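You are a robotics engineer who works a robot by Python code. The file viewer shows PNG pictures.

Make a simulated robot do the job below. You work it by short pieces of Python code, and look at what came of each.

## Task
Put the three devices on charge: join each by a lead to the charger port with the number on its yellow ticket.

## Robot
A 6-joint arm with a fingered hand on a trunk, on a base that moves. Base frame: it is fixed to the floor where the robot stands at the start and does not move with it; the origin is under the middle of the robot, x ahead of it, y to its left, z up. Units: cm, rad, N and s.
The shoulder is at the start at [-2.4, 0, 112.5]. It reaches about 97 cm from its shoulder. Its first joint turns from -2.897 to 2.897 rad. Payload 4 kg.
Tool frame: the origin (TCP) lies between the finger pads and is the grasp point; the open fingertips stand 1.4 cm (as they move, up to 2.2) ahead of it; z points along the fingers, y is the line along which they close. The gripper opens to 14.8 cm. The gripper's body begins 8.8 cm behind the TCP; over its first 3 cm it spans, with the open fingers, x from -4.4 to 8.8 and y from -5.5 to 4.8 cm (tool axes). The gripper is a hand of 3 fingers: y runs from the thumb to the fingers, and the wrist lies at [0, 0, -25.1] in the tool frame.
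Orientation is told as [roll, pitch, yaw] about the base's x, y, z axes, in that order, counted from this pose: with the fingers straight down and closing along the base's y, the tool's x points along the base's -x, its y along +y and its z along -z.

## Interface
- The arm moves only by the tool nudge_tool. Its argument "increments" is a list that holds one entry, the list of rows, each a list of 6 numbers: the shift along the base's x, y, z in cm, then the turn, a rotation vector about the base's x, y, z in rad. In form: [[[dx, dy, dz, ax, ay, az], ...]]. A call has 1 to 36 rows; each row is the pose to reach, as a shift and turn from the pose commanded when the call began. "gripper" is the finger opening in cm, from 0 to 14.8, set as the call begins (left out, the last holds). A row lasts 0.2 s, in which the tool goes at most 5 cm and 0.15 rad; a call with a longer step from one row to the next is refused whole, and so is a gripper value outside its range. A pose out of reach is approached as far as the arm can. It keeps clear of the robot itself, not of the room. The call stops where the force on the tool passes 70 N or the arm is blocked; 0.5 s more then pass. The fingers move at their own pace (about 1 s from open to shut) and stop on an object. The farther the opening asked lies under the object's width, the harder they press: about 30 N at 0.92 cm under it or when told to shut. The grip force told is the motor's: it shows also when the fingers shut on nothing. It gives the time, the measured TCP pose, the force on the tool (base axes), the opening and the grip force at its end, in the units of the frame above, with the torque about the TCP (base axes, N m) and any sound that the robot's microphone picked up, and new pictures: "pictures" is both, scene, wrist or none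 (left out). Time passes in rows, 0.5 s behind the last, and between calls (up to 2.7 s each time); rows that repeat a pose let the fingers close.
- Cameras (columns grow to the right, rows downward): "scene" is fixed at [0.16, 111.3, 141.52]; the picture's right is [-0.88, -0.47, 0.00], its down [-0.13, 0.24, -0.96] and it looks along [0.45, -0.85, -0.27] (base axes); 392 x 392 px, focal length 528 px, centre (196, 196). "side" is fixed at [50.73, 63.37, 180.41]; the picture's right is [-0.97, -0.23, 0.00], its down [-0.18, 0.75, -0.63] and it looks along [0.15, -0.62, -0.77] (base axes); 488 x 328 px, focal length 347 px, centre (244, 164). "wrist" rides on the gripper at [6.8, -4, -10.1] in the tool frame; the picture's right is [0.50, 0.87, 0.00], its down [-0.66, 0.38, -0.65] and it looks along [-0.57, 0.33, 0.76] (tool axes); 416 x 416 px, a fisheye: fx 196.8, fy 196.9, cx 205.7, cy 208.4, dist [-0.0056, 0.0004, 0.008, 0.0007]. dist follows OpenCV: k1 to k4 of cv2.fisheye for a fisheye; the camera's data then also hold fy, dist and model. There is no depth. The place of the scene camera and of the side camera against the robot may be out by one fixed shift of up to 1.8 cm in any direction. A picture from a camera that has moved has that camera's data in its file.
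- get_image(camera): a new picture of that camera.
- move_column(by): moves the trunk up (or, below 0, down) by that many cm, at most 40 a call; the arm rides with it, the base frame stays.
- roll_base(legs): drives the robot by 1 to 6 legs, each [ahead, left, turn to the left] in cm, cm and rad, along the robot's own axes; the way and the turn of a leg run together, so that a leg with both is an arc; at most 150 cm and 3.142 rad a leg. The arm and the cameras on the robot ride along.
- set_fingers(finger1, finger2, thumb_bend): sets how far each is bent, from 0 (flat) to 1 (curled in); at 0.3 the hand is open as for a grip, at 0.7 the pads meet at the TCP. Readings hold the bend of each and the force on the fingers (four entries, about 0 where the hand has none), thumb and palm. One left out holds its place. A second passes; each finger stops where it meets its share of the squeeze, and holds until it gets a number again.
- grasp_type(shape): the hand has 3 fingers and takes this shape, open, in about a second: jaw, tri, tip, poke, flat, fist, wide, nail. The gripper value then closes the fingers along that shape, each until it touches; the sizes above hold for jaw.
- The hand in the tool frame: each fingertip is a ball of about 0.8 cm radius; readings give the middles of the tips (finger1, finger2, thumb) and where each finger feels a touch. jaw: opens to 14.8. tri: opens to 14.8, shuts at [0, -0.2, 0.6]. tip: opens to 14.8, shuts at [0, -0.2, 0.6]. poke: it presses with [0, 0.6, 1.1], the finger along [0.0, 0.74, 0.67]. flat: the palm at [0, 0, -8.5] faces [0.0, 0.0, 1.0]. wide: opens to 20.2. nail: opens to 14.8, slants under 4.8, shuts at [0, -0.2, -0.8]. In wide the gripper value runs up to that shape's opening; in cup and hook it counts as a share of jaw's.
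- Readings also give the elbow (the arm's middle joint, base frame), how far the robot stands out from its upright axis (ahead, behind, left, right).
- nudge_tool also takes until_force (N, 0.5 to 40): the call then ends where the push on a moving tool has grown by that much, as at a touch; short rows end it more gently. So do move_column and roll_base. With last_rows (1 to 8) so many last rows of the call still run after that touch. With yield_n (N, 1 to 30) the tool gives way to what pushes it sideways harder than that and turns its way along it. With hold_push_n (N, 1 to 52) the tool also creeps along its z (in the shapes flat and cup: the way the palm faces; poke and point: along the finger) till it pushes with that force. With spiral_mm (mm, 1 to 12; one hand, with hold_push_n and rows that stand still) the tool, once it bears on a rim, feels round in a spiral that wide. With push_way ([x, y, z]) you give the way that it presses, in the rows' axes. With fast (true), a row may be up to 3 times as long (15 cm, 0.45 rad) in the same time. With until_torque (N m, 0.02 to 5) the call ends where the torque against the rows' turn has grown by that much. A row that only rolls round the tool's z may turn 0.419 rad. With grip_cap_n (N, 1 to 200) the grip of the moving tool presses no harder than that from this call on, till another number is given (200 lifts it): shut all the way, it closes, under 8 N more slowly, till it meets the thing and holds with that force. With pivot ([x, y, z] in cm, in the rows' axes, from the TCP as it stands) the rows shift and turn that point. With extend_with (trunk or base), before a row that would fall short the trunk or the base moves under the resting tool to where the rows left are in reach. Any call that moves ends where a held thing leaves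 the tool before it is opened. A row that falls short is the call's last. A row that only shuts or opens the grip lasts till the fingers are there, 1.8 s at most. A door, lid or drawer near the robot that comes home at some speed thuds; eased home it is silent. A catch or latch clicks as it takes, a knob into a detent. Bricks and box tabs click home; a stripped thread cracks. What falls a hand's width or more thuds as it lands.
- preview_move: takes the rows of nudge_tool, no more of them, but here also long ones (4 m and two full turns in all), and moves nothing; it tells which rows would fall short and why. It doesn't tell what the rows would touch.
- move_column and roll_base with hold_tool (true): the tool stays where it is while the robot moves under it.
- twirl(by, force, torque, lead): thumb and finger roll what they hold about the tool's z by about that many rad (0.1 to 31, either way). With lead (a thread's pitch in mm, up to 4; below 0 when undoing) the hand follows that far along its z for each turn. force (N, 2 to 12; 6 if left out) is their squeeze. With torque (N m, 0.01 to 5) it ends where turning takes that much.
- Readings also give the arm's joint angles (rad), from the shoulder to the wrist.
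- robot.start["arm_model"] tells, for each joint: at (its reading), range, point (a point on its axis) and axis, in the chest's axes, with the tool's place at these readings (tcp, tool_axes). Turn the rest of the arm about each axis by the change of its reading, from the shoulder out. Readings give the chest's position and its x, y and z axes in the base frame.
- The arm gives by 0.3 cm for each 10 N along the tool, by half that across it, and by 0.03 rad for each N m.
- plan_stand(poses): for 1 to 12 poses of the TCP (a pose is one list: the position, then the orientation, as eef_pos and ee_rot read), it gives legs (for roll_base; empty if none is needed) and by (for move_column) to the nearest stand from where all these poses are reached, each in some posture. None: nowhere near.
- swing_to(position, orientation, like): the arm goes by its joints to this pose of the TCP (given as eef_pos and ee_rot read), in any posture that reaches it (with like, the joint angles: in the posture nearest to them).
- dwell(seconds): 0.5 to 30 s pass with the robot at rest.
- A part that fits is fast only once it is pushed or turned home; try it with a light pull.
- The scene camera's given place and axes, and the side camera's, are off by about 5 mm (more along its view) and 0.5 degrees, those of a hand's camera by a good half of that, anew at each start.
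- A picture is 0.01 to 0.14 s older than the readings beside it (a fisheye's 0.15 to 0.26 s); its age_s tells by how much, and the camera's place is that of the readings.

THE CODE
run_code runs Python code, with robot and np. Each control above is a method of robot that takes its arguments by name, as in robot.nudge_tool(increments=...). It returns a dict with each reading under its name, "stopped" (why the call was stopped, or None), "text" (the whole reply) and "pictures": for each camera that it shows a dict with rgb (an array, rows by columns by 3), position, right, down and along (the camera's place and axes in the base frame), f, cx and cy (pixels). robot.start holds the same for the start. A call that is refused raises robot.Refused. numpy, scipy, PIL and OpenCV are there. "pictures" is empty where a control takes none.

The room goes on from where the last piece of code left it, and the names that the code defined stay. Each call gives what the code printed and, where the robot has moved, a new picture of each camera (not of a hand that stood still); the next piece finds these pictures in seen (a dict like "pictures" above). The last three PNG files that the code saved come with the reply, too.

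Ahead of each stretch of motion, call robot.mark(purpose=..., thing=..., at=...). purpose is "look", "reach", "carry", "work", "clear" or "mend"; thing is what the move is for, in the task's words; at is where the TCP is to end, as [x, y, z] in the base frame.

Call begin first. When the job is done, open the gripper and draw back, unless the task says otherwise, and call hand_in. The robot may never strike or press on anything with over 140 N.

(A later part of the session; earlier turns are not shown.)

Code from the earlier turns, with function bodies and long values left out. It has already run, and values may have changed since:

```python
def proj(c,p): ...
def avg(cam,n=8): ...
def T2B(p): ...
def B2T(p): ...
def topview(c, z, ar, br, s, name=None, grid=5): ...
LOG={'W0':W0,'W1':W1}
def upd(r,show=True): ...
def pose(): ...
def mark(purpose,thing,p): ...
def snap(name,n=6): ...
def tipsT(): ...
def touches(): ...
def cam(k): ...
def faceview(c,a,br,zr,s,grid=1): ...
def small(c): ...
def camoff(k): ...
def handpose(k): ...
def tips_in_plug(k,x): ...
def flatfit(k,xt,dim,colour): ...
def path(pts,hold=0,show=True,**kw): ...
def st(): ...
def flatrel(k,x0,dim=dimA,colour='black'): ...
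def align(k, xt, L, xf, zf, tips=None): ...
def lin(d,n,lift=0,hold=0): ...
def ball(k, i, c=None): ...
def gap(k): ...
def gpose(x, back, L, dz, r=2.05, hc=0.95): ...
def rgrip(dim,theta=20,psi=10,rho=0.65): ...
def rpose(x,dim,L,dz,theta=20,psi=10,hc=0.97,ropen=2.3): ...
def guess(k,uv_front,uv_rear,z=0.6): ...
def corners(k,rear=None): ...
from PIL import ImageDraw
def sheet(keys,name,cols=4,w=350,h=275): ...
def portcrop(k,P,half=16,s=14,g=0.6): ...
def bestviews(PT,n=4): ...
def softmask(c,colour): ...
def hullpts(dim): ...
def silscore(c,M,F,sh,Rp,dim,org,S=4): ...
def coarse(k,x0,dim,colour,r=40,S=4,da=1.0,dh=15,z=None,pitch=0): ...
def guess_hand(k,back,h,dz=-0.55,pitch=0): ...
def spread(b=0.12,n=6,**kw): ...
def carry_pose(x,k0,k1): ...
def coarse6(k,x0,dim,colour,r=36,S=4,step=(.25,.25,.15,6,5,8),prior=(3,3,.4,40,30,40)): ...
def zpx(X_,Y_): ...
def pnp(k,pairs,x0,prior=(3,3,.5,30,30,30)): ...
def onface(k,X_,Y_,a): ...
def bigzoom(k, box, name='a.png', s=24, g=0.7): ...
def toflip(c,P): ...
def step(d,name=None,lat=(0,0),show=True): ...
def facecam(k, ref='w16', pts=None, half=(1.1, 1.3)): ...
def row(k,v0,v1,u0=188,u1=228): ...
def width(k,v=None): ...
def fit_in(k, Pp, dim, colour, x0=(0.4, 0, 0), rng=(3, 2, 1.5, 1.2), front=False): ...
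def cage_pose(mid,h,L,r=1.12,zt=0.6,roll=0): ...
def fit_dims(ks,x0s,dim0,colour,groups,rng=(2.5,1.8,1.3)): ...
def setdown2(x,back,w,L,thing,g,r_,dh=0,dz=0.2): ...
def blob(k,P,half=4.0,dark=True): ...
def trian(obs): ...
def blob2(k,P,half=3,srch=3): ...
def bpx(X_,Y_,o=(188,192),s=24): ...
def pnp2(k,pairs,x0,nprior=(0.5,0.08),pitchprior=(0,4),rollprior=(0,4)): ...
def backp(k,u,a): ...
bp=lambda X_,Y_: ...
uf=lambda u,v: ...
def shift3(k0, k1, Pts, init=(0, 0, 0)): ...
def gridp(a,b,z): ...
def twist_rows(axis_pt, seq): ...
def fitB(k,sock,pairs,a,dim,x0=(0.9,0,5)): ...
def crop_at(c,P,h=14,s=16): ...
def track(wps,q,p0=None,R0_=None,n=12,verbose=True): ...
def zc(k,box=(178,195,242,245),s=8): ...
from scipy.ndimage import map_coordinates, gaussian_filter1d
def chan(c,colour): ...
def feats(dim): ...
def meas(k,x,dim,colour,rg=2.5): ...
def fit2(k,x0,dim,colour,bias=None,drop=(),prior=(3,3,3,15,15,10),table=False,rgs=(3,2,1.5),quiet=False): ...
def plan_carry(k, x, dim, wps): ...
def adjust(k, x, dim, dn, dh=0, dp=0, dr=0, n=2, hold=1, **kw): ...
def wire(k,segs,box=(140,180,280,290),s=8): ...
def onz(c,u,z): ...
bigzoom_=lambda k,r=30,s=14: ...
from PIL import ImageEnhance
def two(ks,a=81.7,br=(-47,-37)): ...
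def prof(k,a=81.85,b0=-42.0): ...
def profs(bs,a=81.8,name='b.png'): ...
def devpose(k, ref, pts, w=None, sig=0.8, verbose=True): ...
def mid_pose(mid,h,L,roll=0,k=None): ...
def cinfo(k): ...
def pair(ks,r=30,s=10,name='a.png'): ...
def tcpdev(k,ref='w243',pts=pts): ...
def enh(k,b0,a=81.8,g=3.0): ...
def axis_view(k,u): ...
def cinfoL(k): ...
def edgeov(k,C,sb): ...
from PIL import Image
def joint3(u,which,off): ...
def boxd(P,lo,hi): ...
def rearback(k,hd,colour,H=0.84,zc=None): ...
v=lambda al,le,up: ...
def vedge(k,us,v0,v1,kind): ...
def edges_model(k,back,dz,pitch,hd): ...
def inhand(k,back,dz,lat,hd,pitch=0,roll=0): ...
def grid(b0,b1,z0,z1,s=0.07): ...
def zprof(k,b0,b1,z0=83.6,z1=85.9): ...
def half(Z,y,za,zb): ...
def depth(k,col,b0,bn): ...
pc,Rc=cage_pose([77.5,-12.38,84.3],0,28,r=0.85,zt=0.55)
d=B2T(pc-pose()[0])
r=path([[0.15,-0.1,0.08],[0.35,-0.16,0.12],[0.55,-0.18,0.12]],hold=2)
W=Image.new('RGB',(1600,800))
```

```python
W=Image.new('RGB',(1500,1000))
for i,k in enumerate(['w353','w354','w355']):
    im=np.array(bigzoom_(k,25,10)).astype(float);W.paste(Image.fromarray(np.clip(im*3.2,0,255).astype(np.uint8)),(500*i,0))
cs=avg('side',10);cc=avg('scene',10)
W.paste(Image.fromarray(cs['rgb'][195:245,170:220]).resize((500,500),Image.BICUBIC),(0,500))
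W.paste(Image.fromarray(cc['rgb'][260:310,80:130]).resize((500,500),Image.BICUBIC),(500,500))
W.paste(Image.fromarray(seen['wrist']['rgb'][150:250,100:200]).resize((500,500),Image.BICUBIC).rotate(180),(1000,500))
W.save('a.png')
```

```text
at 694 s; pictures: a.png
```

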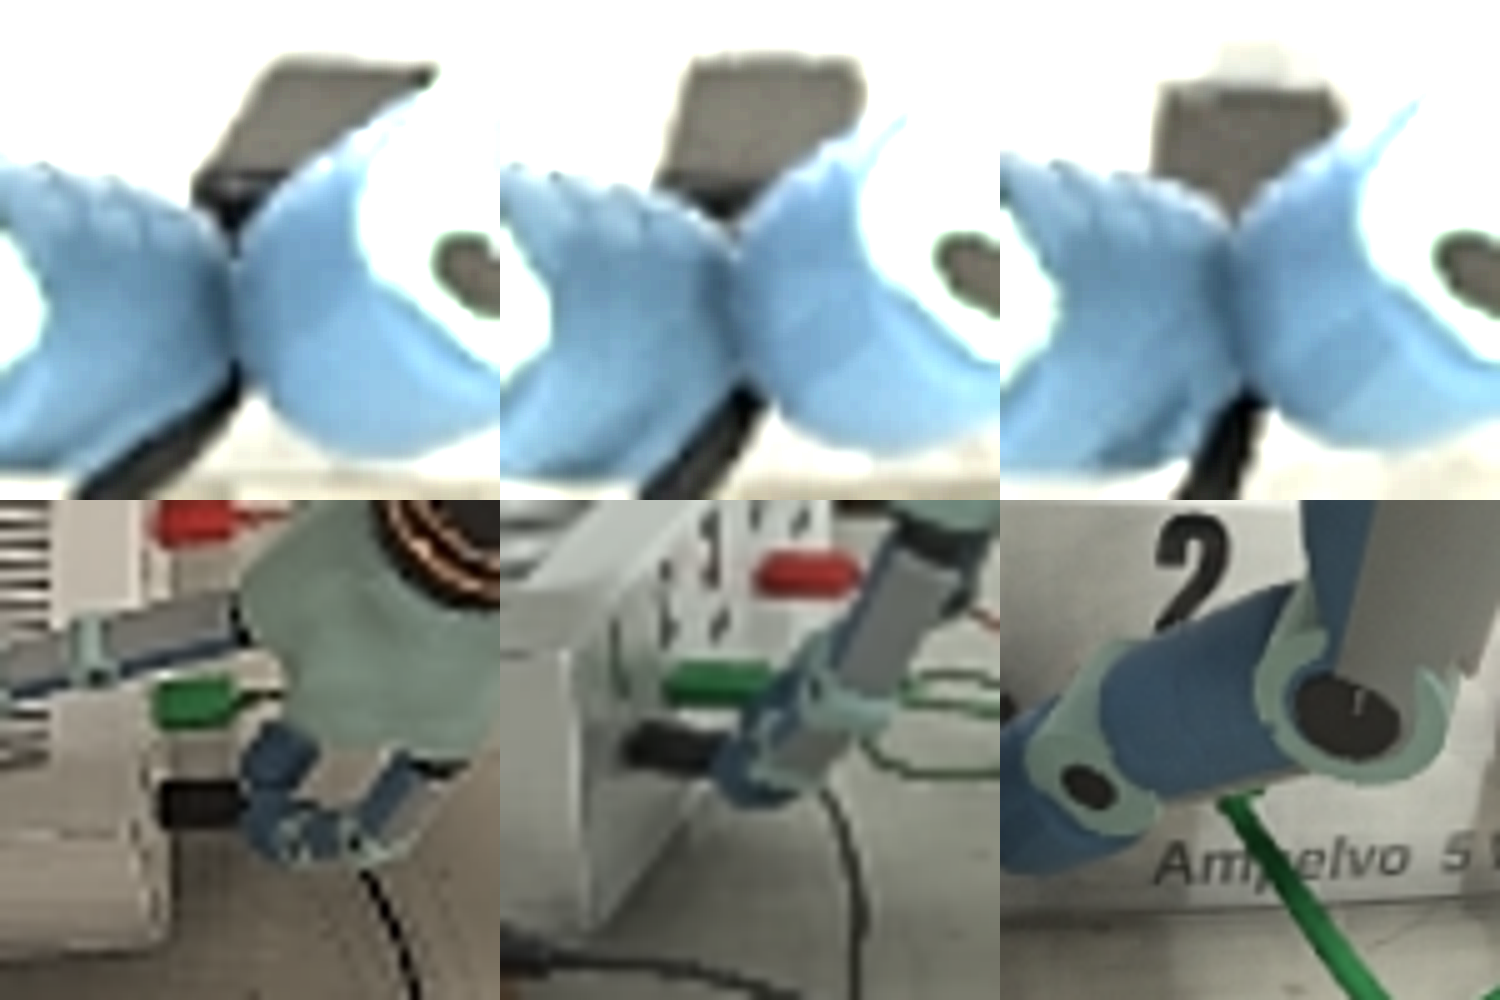

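```python
mark('mend','black lead, big plug: take hold lower',T2B([77.6,-13.3,85.2]))
r=path([[-0.3,0,0.15],[-0.55,0,0.15]],hold=0)
r=upd(robot.set_fingers(finger1=0.645,thumb_bend=0.645));print(tipsT(),touches())
snap('w356',10)
W=Image.new('RGB',(1600,800))
W.paste(faceview(cam('w356'),78.7,(-15.2,-11.2),(82.3,86.3),200,grid=0.5),(0,0))
W.paste(faceview(cam('w351'),79.17,(-18.9,-14.9),(82.3,86.3),200,grid=0.5),(800,0))
ImageEnhance.Brightness(W).enhance(2.0).save('b.png')
print(B2T(cam('w356')['position']),B2T(handpose('w356')[0]))
cs=avg('side',10);cc=avg('scene',10)
W=Image.new('RGB',(1400,700))
W.paste(Image.fromarray(cs['rgb'][195:245,170:220]).resize((700,700),Image.BICUBIC),(0,0))
W.paste(Image.fromarray(cc['rgb'][260:310,80:130]).resize((700,700),Image.BICUBIC),(700,0))
W.save('a.png')
```

```text
t 695.3 stop stopped in row 2: the held thing left the tool; the commanded pose is now the measured one TCP_T [ 77.85 -13.39  85.2 ] rot [0.26, -0.422, -0.247] F_T [-0.47  0.16  0.4 ] tq [0.02, -0.04, 0.01]
   bend [0.7, 0.0, 0.72] ff [0.0, 0.0, 0.1, 0.0, 0.0, 0.0] tips [[0.65, 0.52, 0.61], [-9.79, 5.69, -1.4], [-0.01, -0.63, 0.48]] gf 0.0 q [-0.234, 0.405, 0.0, 1.527, -0.302, 0.532, -0.611]
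    {"joints allow a turn about the tool's z of": [3.491, -2.269], 'stopped in row 2': 'the held thing left the tool; the commanded pose is now the measured one'}
t 696.1 stop None TCP_T [ 77.84 -13.41  85.2 ] rot [0.26, -0.422, -0.247] F_T [0.44 0.06 0.2 ] tq [0.02, -0.03, 0.02]
   bend [0.64, 0.0, 0.64] ff [0.0, 0.0, 0.0, 0.0, 0.1, 0.0] tips [[1.6, 1.08, 0.7], [-9.79, 5.69, -1.4], [-0.02, -1.91, 0.65]] gf 0.0 q [-0.234, 0.405, 0.0, 1.527, -0.302, 0.532, -0.611]
    {'mean force': [0.11, -0.21, 0.18]}
[[ 77.42 -11.68  84.18]
 [ 87.16 -13.37  91.78]
 [ 77.32 -15.08  84.19]] []
[ 65.81 -13.38  90.07] [ 77.54 -13.33  85.21]
at 696 s; pictures: scene, wrist, side, b.png, a.png
```

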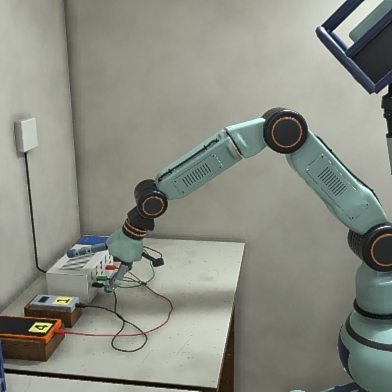

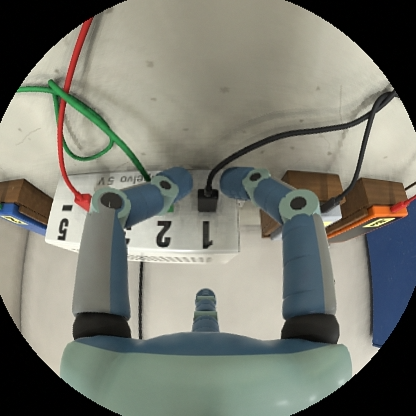

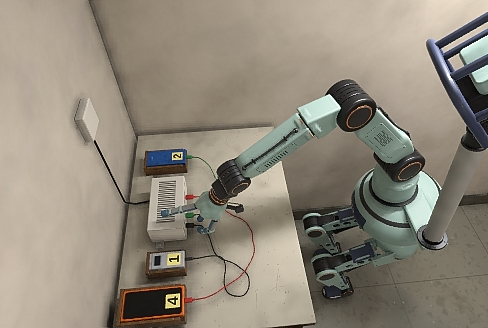

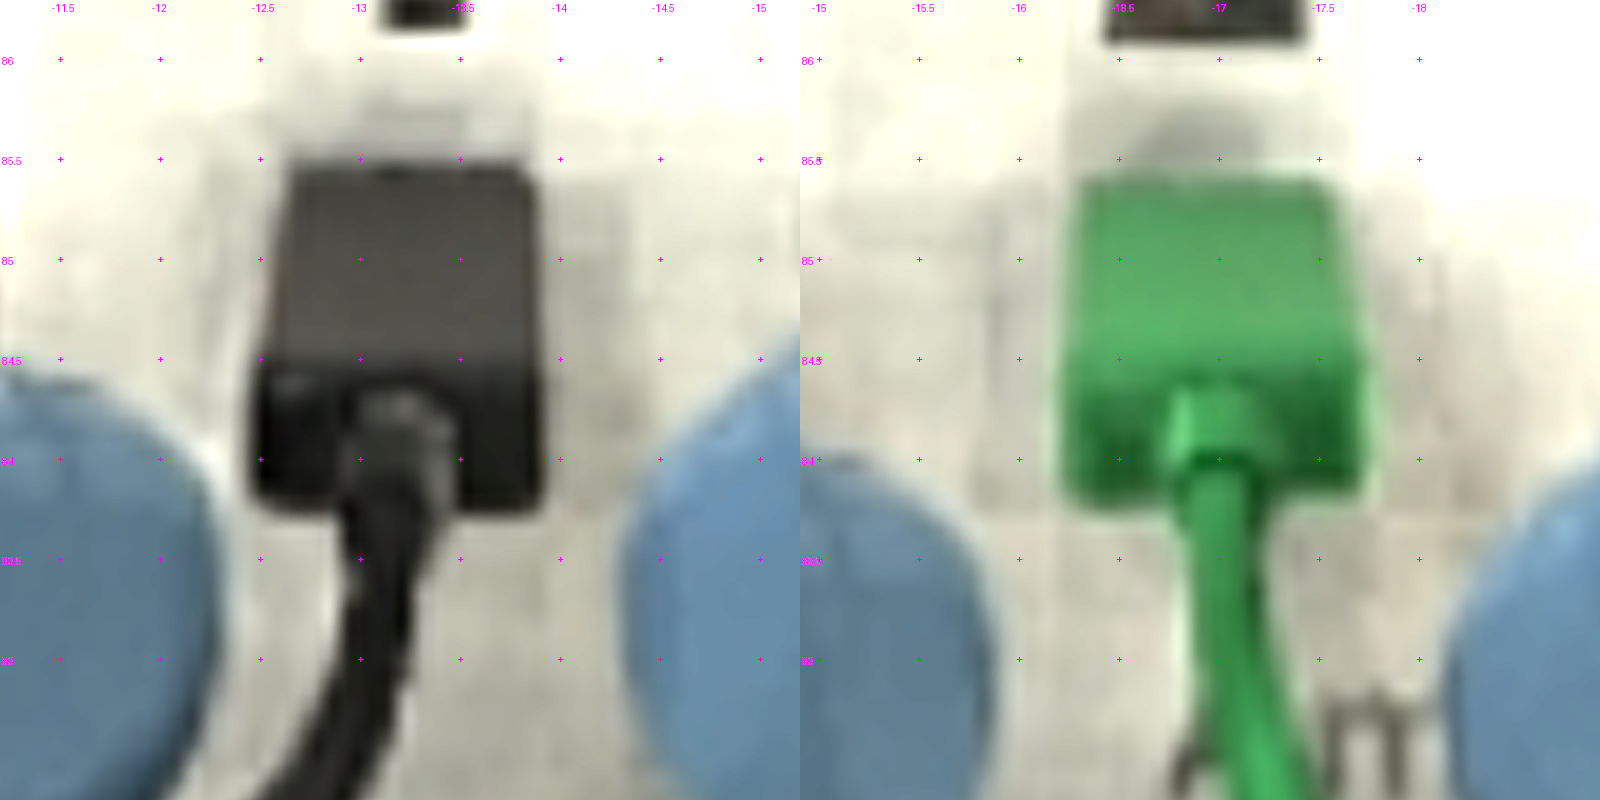

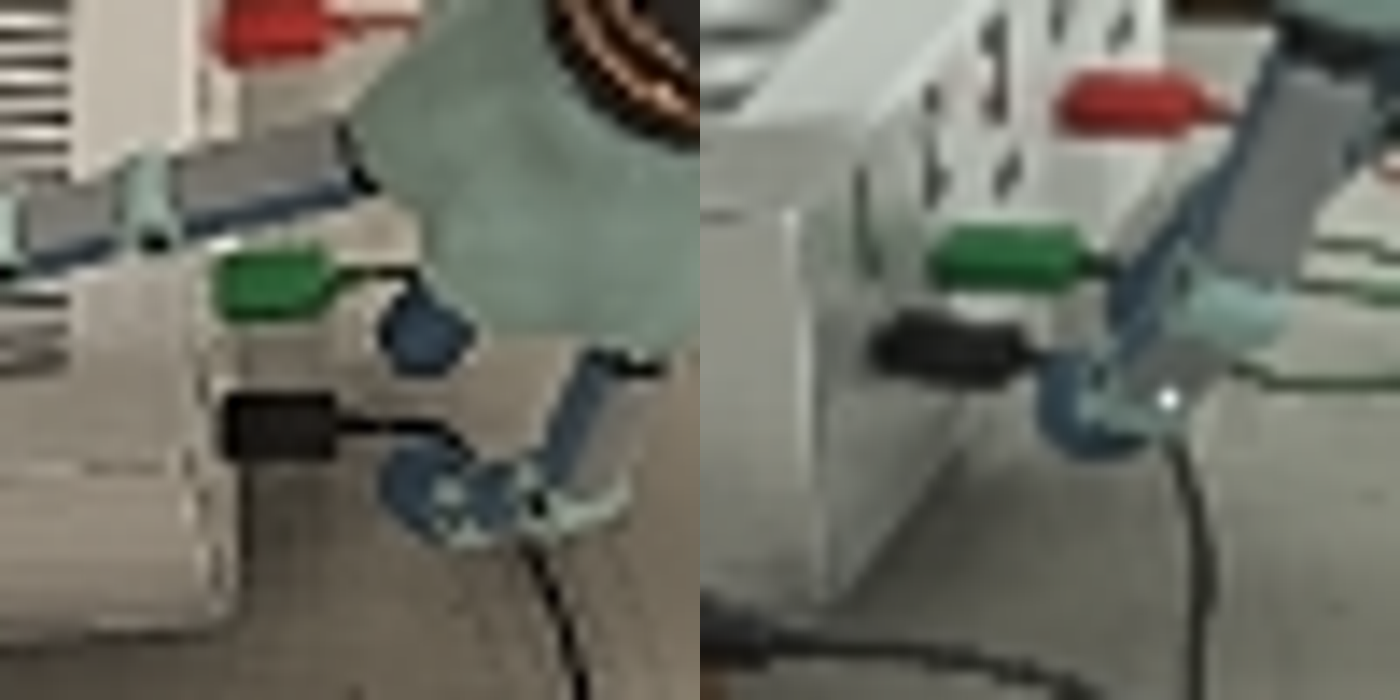

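```python
cs=avg('side',24);cc=avg('scene',24)
A=topview(cs,84.2,(76,84),(-26,-9),70,grid=1);B=topview(cc,84.2,(76,84),(-26,-9),70,grid=1)
W=Image.new('RGB',(A.width,A.height*2));W.paste(A,(0,0));W.paste(B,(0,A.height));W.save('a.png')
def aprof(c,b0,z=84.2,w=0.5):
    Aa=np.arange(83,77,-0.02);Bb=np.linspace(b0-w,b0+w,11);AA,BB=np.meshgrid(Aa,Bb,indexing='ij')
    U=proj(c,T2B(np.stack([AA.ravel(),BB.ravel(),np.full(AA.size,z)],1)));im=c['rgb'].astype(float)
    return Aa,np.stack([map_coordinates(im[...,i],[U[:,1],U[:,0]],order=3) for i in range(3)],1).reshape(len(Aa),11,3)
W=Image.new('RGB',(1200,330),'white');d=ImageDraw.Draw(W)
for a in np.arange(77,83.1,.5):d.line([((83-a)*200,0),((83-a)*200,300)],fill=(220,220,220));d.text(((83-a)*200-10,305),'%g'%a,fill='black')
for b0,col,ch in [(-12.05,'black',2),(-15.7,'green',2),(-22.9,'red',2)]:
    Aa,P=aprof(cs,b0,w=0.65);y=P[:,[0,1,2,8,9,10],ch].mean(1)
    d.line([((83-a)*200,300-v*1.4) for a,v in zip(Aa,y)],fill=col)
W.save('b.png')
```

```text
at 696 s; pictures: a.png, b.png
```

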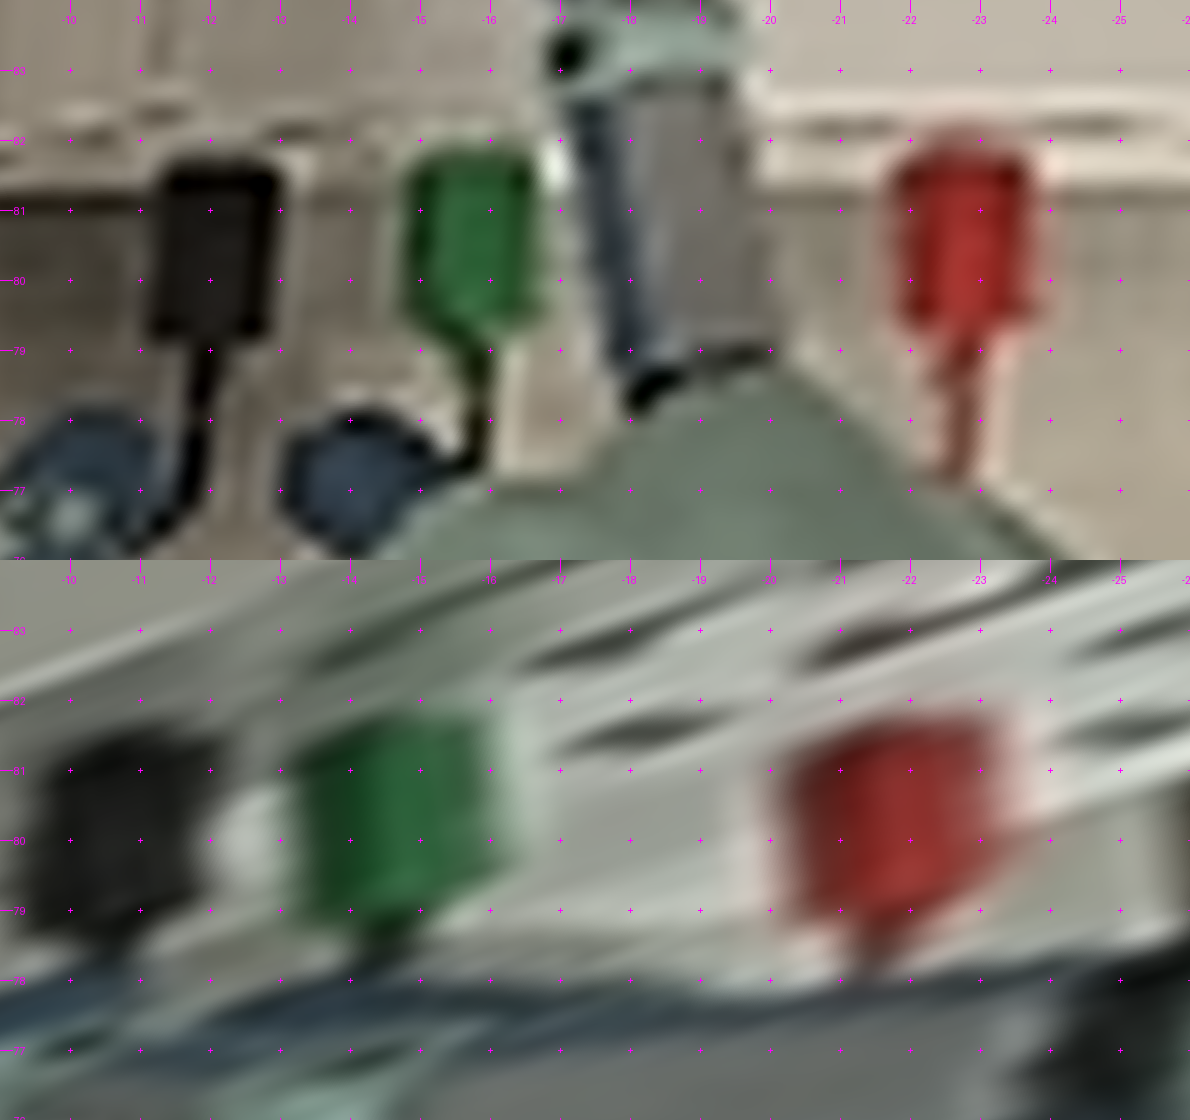

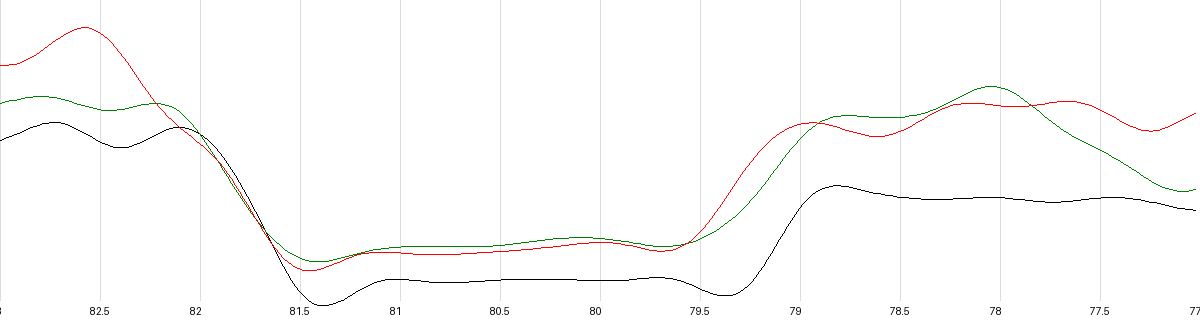

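```python
r=path([[0.1,0.1,-0.3],[0.2,0.17,-0.58]],hold=0)
r=upd(robot.set_fingers(finger1=0.715,thumb_bend=0.715));print(tipsT(),touches())
snap('w357',10)
W=Image.new('RGB',(1600,800))
W.paste(faceview(cam('w357'),79.0,(-15.2,-11.2),(82.3,86.3),200,grid=0.5),(0,0))
W.paste(faceview(cam('w346'),78.9,(-19.1,-15.1),(82.3,86.3),200,grid=0.5),(800,0))
ImageEnhance.Brightness(W).enhance(2.0).save('b.png')
print(B2T(cam('w357')['position']),B2T(handpose('w357')[0]))
```

```text
t 697.0 stop None TCP_T [ 77.89 -13.25  84.73] rot [0.26, -0.422, -0.247] F_T [ 0.16  0.16 -0.6 ] tq [-0.01, -0.01, -0.02]
   bend [0.64, 0.0, 0.64] ff [0.0, 0.1, 0.1, 0.0, 0.0, 0.0] tips [[1.6, 1.08, 0.7], [-9.79, 5.69, -1.4], [-0.02, -1.91, 0.65]] gf 0.0 q [-0.236, 0.419, 0.0, 1.52, -0.309, 0.525, -0.602]
    {"joints allow a turn about the tool's z of": [3.491, -2.443]}
t 697.8 stop None TCP_T [ 77.86 -13.26  84.7 ] rot [0.26, -0.422, -0.247] F_T [-1.61  0.55  0.5 ] tq [-0.01, 0.01, 0.01]
   bend [0.69, 0.0, 0.7] ff [0.0, 0.1, 0.1, 0.0, 0.0, 0.0] tips [[0.84, 0.5, 0.55], [-9.79, 5.69, -1.4], [-0.01, -0.79, 0.67]] gf 0.1 q [-0.236, 0.419, 0.0, 1.522, -0.309, 0.525, -0.602]
    {'mean force': [-0.87, -0.53, 0.15]}
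[[ 77.7  -12.41  83.99]
 [ 87.18 -13.22  91.28]
 [ 77.83 -13.95  83.93]] []
[ 66.11 -13.37  89.55] [ 77.85 -13.36  84.69]
at 698 s; pictures: scene, wrist, side, b.png
```

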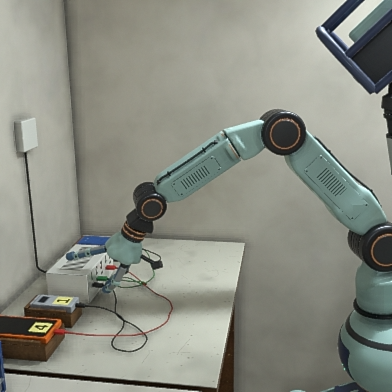

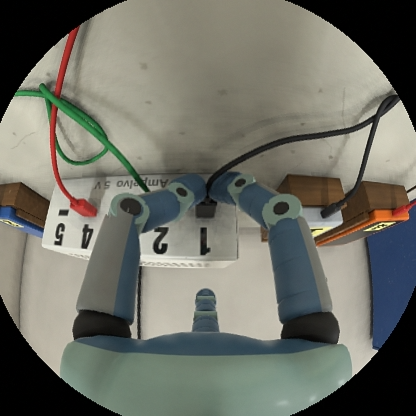

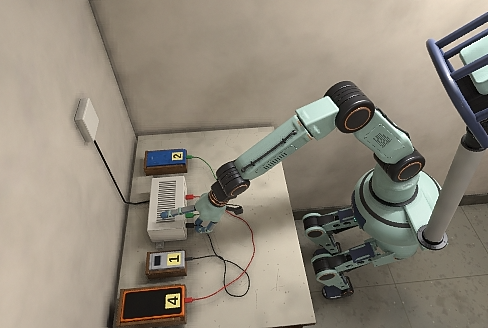

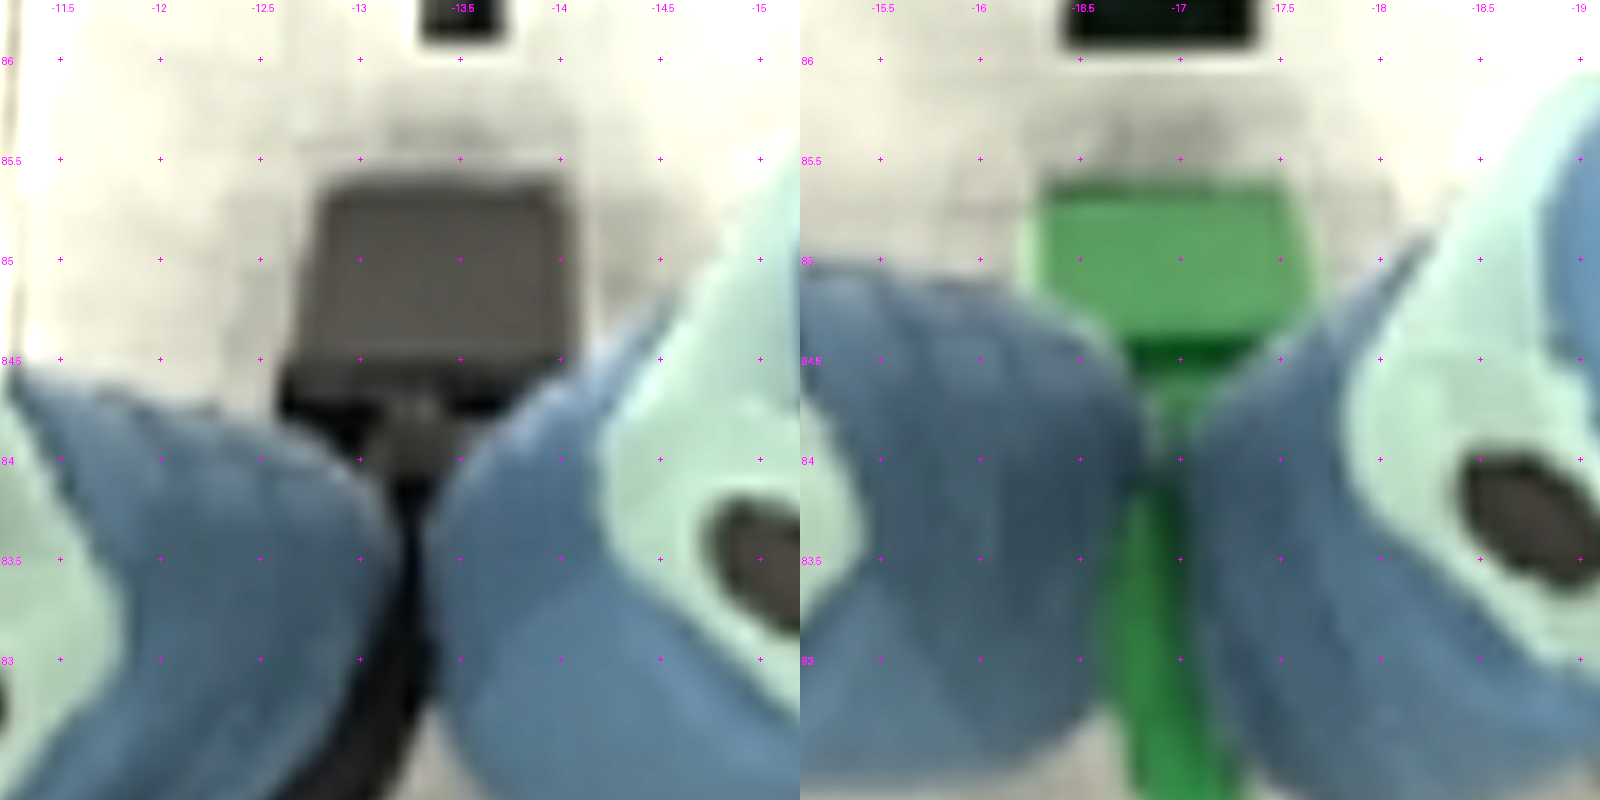

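```python
mark('work','black lead, big plug pressed home in charger port 1',T2B([78.6,-13.35,85.0]))
r=path([[0.03,-0.1,0.22],[0.15,-0.14,0.3],[0.35,-0.14,0.3],[0.5,-0.14,0.3]],hold=2)
print(B2T(r['mean force']),tipsT(),touches(),[l for l in r['text'].split('\n') if 'hear' in l])
snap('w358',10)
W=Image.new('RGB',(1600,800))
W.paste(faceview(cam('w358'),79.0,(-15.2,-11.2),(82.3,86.3),200,grid=0.5),(0,0))
W.paste(faceview(cam('w346'),78.9,(-19.1,-15.1),(82.3,86.3),200,grid=0.5),(800,0))
ImageEnhance.Brightness(W).enhance(2.0).save('b.png')
print(B2T(cam('w358')['position']),B2T(handpose('w358')[0]))
```

```text
t 699.1 stop None TCP_T [ 78.32 -13.4   85.05] rot [0.258, -0.42, -0.247] F_T [-4.52  0.08  0.2 ] tq [-0.01, 0.0, 0.0]
   bend [0.69, 0.0, 0.7] ff [0.0, 0.1, 0.0, 0.1, 0.0, 0.1] tips [[0.89, 0.46, 0.62], [-9.79, 5.69, -1.4], [-0.01, -0.79, 0.67]] gf 0.1 q [-0.232, 0.421, 0.0, 1.504, -0.295, 0.541, -0.618]
    {'mean force': [-4.31, -0.63, 0.06], "joints allow a turn about the tool's z of": [3.665, -2.269]}
[-4.28  0.81  0.06] [[ 78.13 -12.55  84.25]
 [ 87.66 -13.36  91.6 ]
 [ 78.29 -14.09  84.28]] [] []
[ 66.44 -13.36  89.96] [ 78.17 -13.33  85.09]
at 699 s; pictures: scene, wrist, side, b.png
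```

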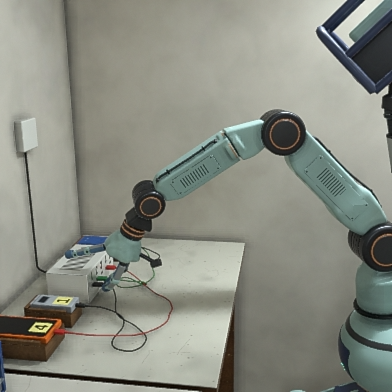

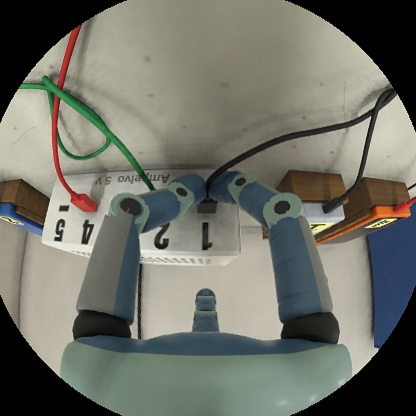

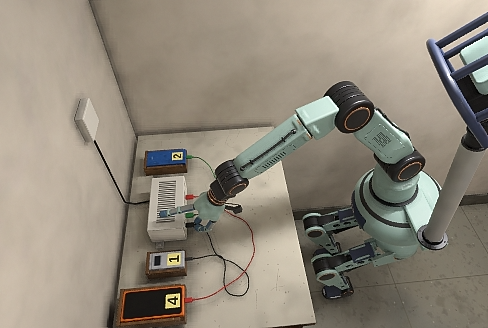

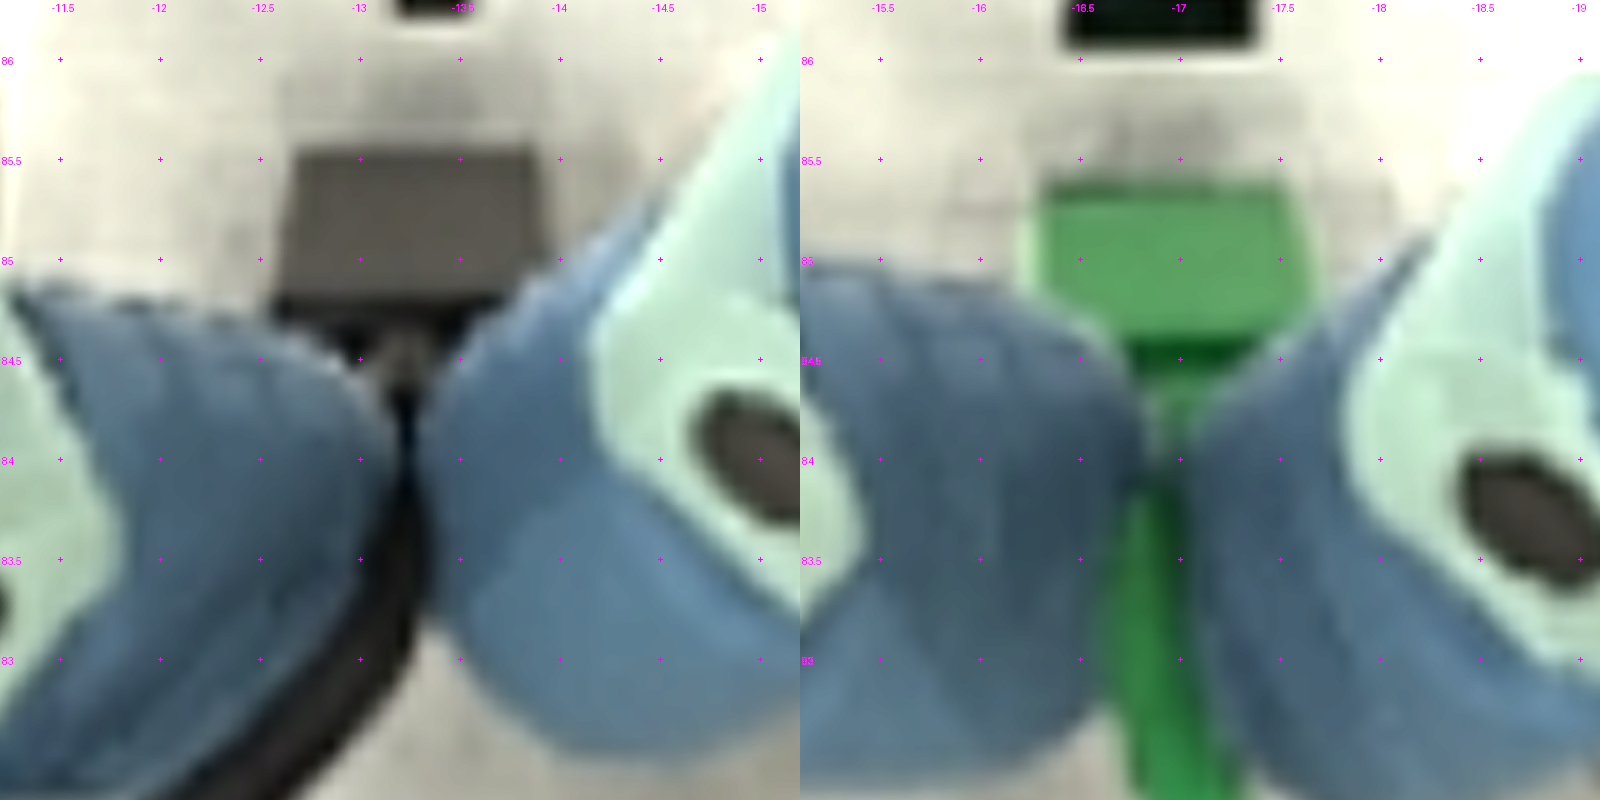

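```python
r=path([[0.25,-0.02,-0.01],[0.55,-0.04,-0.02]],hold=2)
print(B2T(r['mean force']),tipsT(),touches(),[l for l in r['text'].split('\n') if 'hear' in l])
snap('w359',10)
W=Image.new('RGB',(1600,800))
W.paste(faceview(cam('w359'),79.17,(-15.2,-11.2),(82.3,86.3),200,grid=0.5),(0,0))
W.paste(faceview(cam('w348'),79.17,(-18.9,-14.9),(82.3,86.3),200,grid=0.5),(800,0))
ImageEnhance.Brightness(W).enhance(2.0).save('b.png')
print(B2T(cam('w359')['position']),B2T(handpose('w359')[0]))
```

```text
t 700.3 stop None TCP_T [ 78.68 -13.47  84.84] rot [0.254, -0.418, -0.246] F_T [-12.61   0.86   0.4 ] tq [-0.02, 0.07, 0.01]
   bend [0.7, 0.0, 0.71] ff [3.0, 0.1, 0.0, 0.0, 4.3, 0.1] tips [[0.73, 0.51, 0.56], [-9.79, 5.69, -1.4], [0.06, -0.43, 0.56]] gf 3.6 q [-0.23, 0.435, 0.0, 1.484, -0.286, 0.552, -0.628]
    {'mean force': [-10.07, -3.59, -0.09], 'touch': [[0.07, 0.68, 0.86], None, [-0.43, -0.27, 0.75]], "joints allow a turn about the tool's z of": [3.665, -2.269]}
[-10.69  -0.11  -0.09] [[ 78.61 -12.67  84.17]
 [ 88.05 -13.43  91.36]
 [ 78.71 -13.81  84.22]] [[79.33, -12.85, 84.21], None, [79.24, -13.92, 84.29]] []
[ 66.89 -13.42  89.74] [ 78.6  -13.4   84.82]
at 700 s; pictures: scene, wrist, side, b.png
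```

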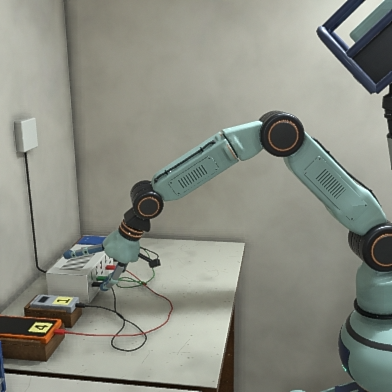

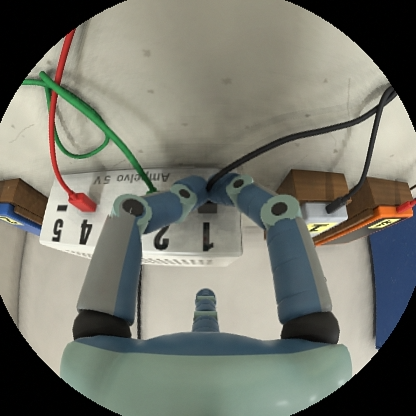

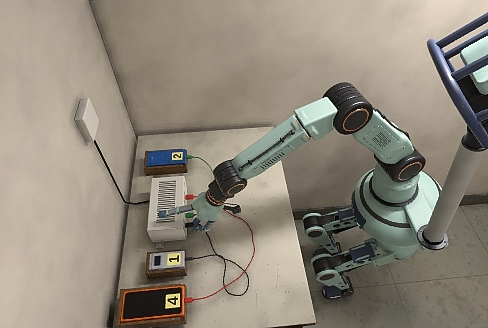

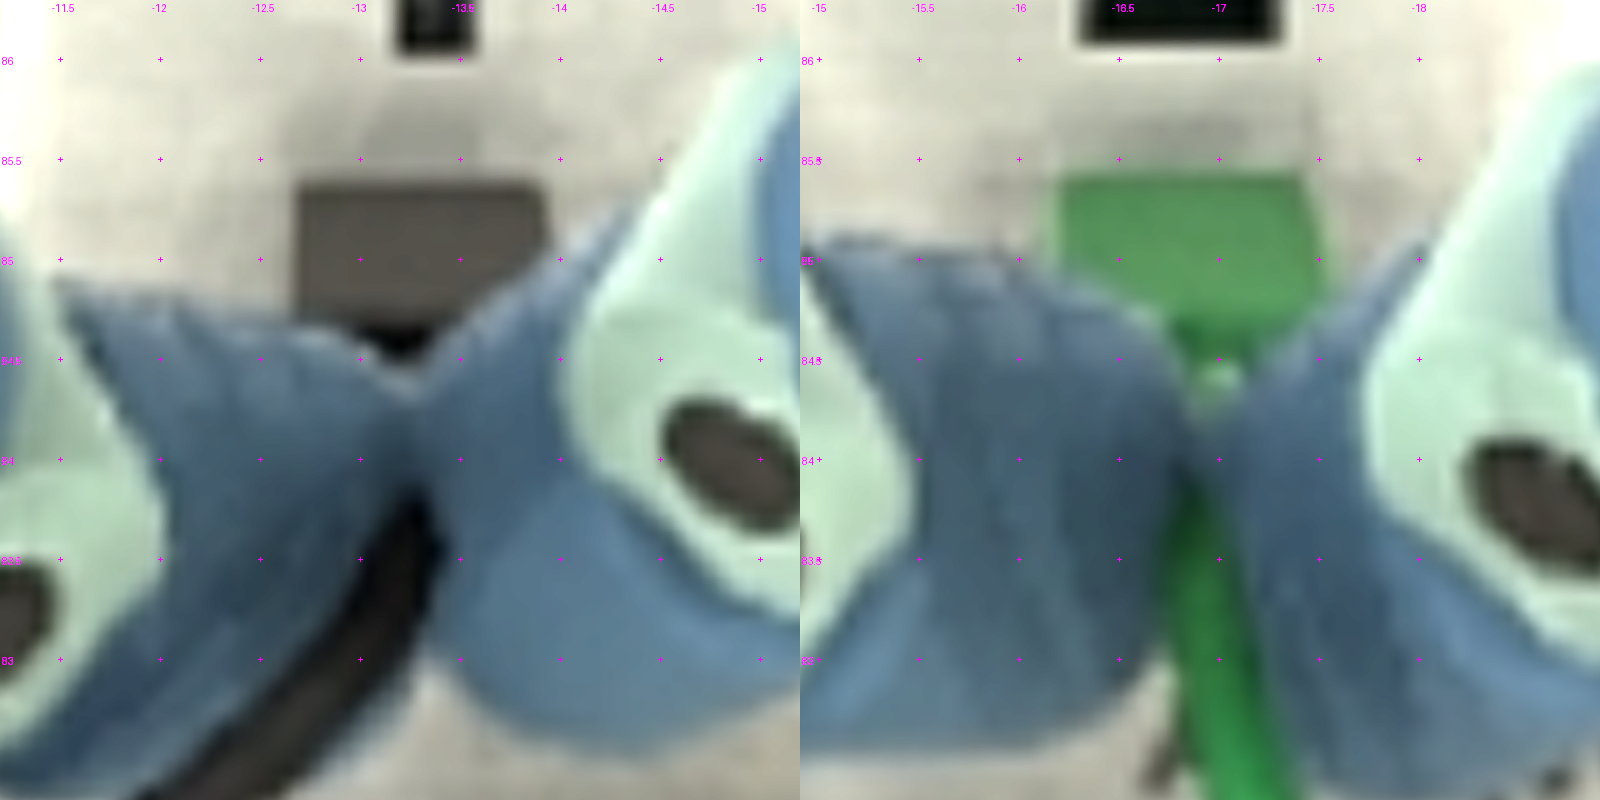

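```python
r=path([[0.15,0.0,0.01],[0.3,0.0,0.02]],hold=2)
print(B2T(r['mean force']),tipsT(),touches(),[l for l in r['text'].split('\n') if 'hear' in l])
snap('w360',10)
W=Image.new('RGB',(1600,800))
W.paste(faceview(cam('w360'),79.17,(-15.2,-11.2),(82.3,86.3),200,grid=0.5),(0,0))
W.paste(faceview(cam('w359'),79.17,(-15.2,-11.2),(82.3,86.3),200,grid=0.5),(800,0))
ImageEnhance.Brightness(W).enhance(2.0).save('b.png')
cs=avg('side',16)
topview(cs,84.2,(76,84),(-26,-9),70,'a.png',grid=1)
```

```text
t 701.6 stop None TCP_T [ 78.73 -13.43  84.81] rot [0.254, -0.418, -0.246] F_T [-15.28   2.31  -0.3 ] tq [-0.05, 0.14, -0.05]
   bend [0.7, 0.0, 0.69] ff [1.4, 0.0, 0.0, 0.0, 10.9, 0.1] tips [[0.79, 0.37, 0.57], [-9.79, 5.69, -1.4], [-0.05, -0.82, 0.45]] gf 6.2 q [-0.23, 0.442, 0.0, 1.471, -0.284, 0.559, -0.632]
    {'mean force': [-15.32, -3.43, -0.29], 'touch': [[0.34, 0.63, 0.82], None, [-0.41, -0.55, 0.82]], "joints allow a turn about the tool's z of": [3.665, -2.269]}
[-15.6    1.76  -0.29] [[ 78.55 -12.72  84.07]
 [ 88.09 -13.39  91.33]
 [ 78.61 -14.17  84.24]] [[79.13, -12.72, 84.09], None, [79.18, -14.12, 84.12]] []
at 702 s; pictures: scene, wrist, side, b.png, a.png
```

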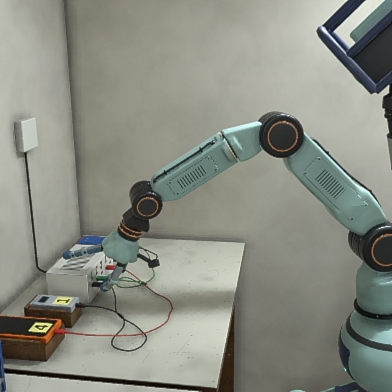

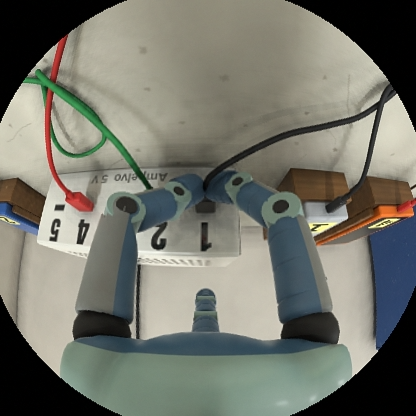

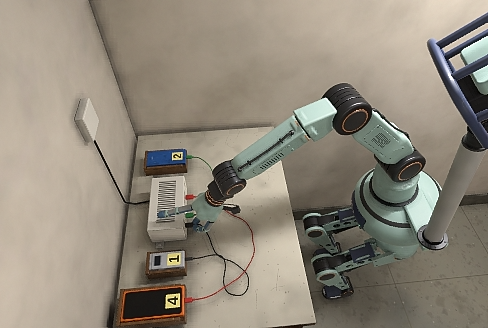

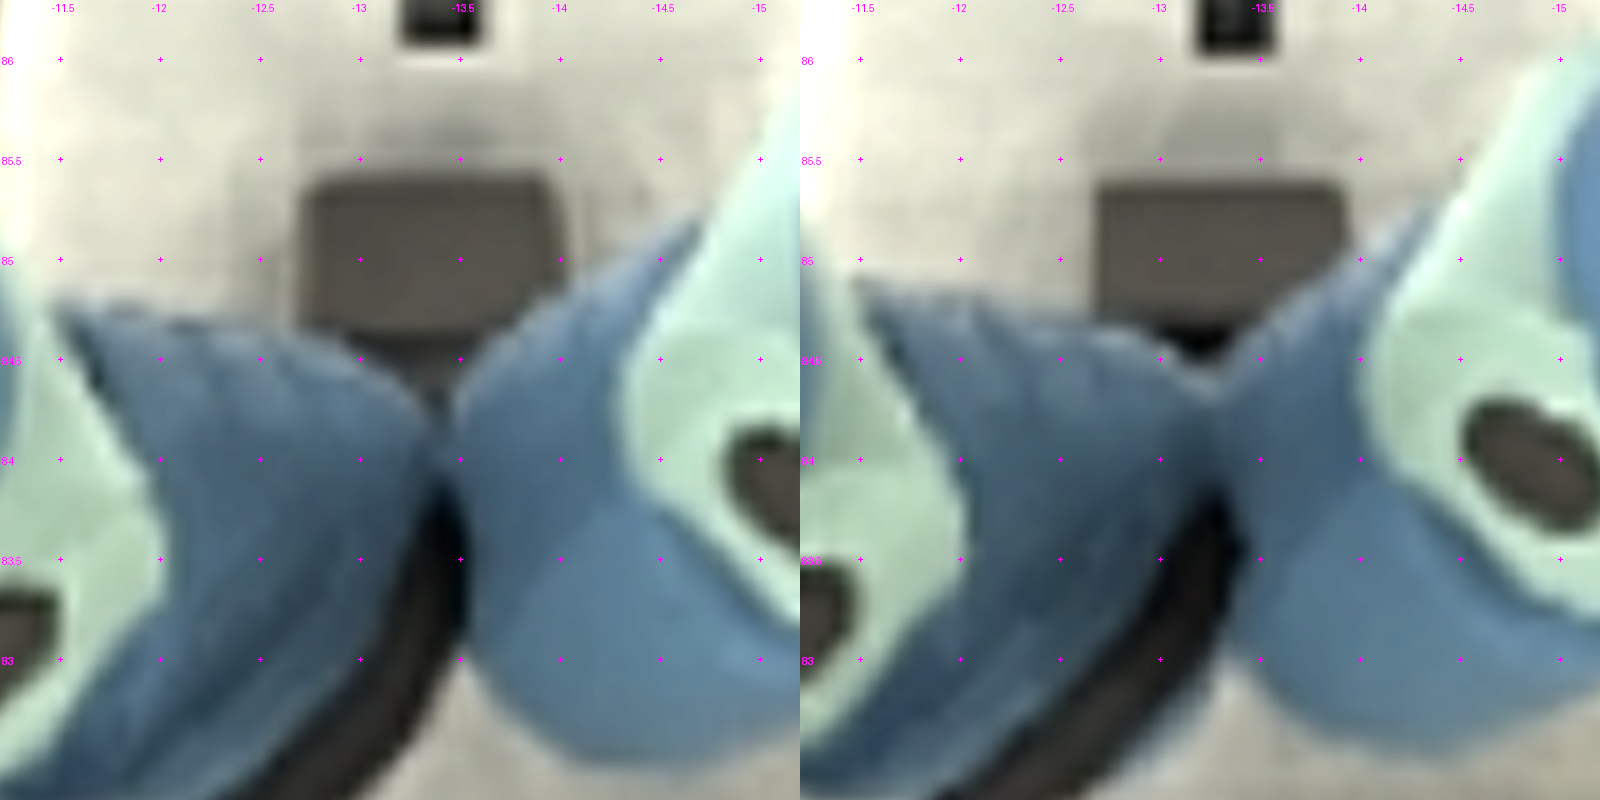

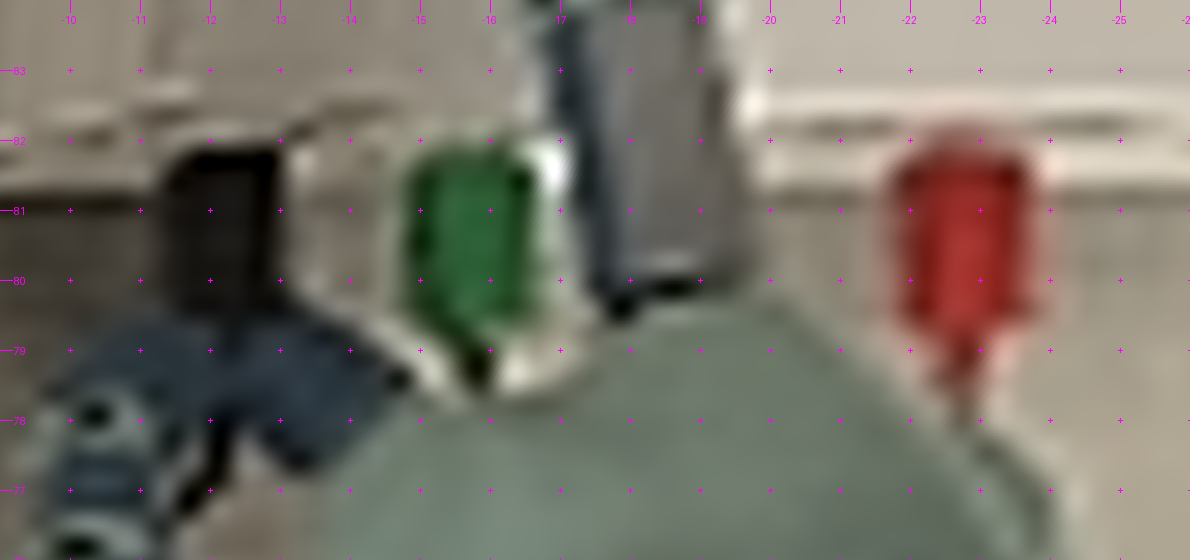

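```python
r=path([[-0.5,0.05,0.02],[-0.9,0.08,0.04],[-1.1,0.08,0.04],[-1.22,0.08,0.04]],hold=2)
print(B2T(r['mean force']),tipsT(),touches(),[l for l in r['text'].split('\n') if 'hear' in l])
snap('w361',10)
W=Image.new('RGB',(1600,800))
W.paste(faceview(cam('w361'),79.17,(-15.2,-11.2),(82.3,86.3),200,grid=0.5),(0,0))
W.paste(faceview(cam('w360'),79.17,(-15.2,-11.2),(82.3,86.3),200,grid=0.5),(800,0))
ImageEnhance.Brightness(W).enhance(2.0).save('b.png')
cs=avg('side',16)
topview(cs,84.2,(76,84),(-26,-9),70,'a.png',grid=1)
```

```text
t 702.9 stop None TCP_T [ 78.36 -13.38  84.99] rot [0.264, -0.425, -0.248] F_T [ 4.75  0.58 -0.7 ] tq [0.01, -0.03, -0.01]
   bend [0.7, 0.0, 0.71] ff [0.1, 0.1, 0.1, 0.0, 0.0, 0.1] tips [[0.75, 0.6, 0.62], [-9.79, 5.69, -1.4], [0.06, -0.76, 0.51]] gf 0.1 q [-0.234, 0.419, 0.0, 1.51, -0.3, 0.531, -0.613]
    {'mean force': [4.74, 1.99, -0.46], "joints allow a turn about the tool's z of": [3.491, -2.269]}
[ 5.13  0.33 -0.46] [[ 78.35 -12.49  84.28]
 [ 87.66 -13.34  91.61]
 [ 78.23 -14.01  84.34]] [] []
at 703 s; pictures: scene, wrist, side, b.png, a.png
```

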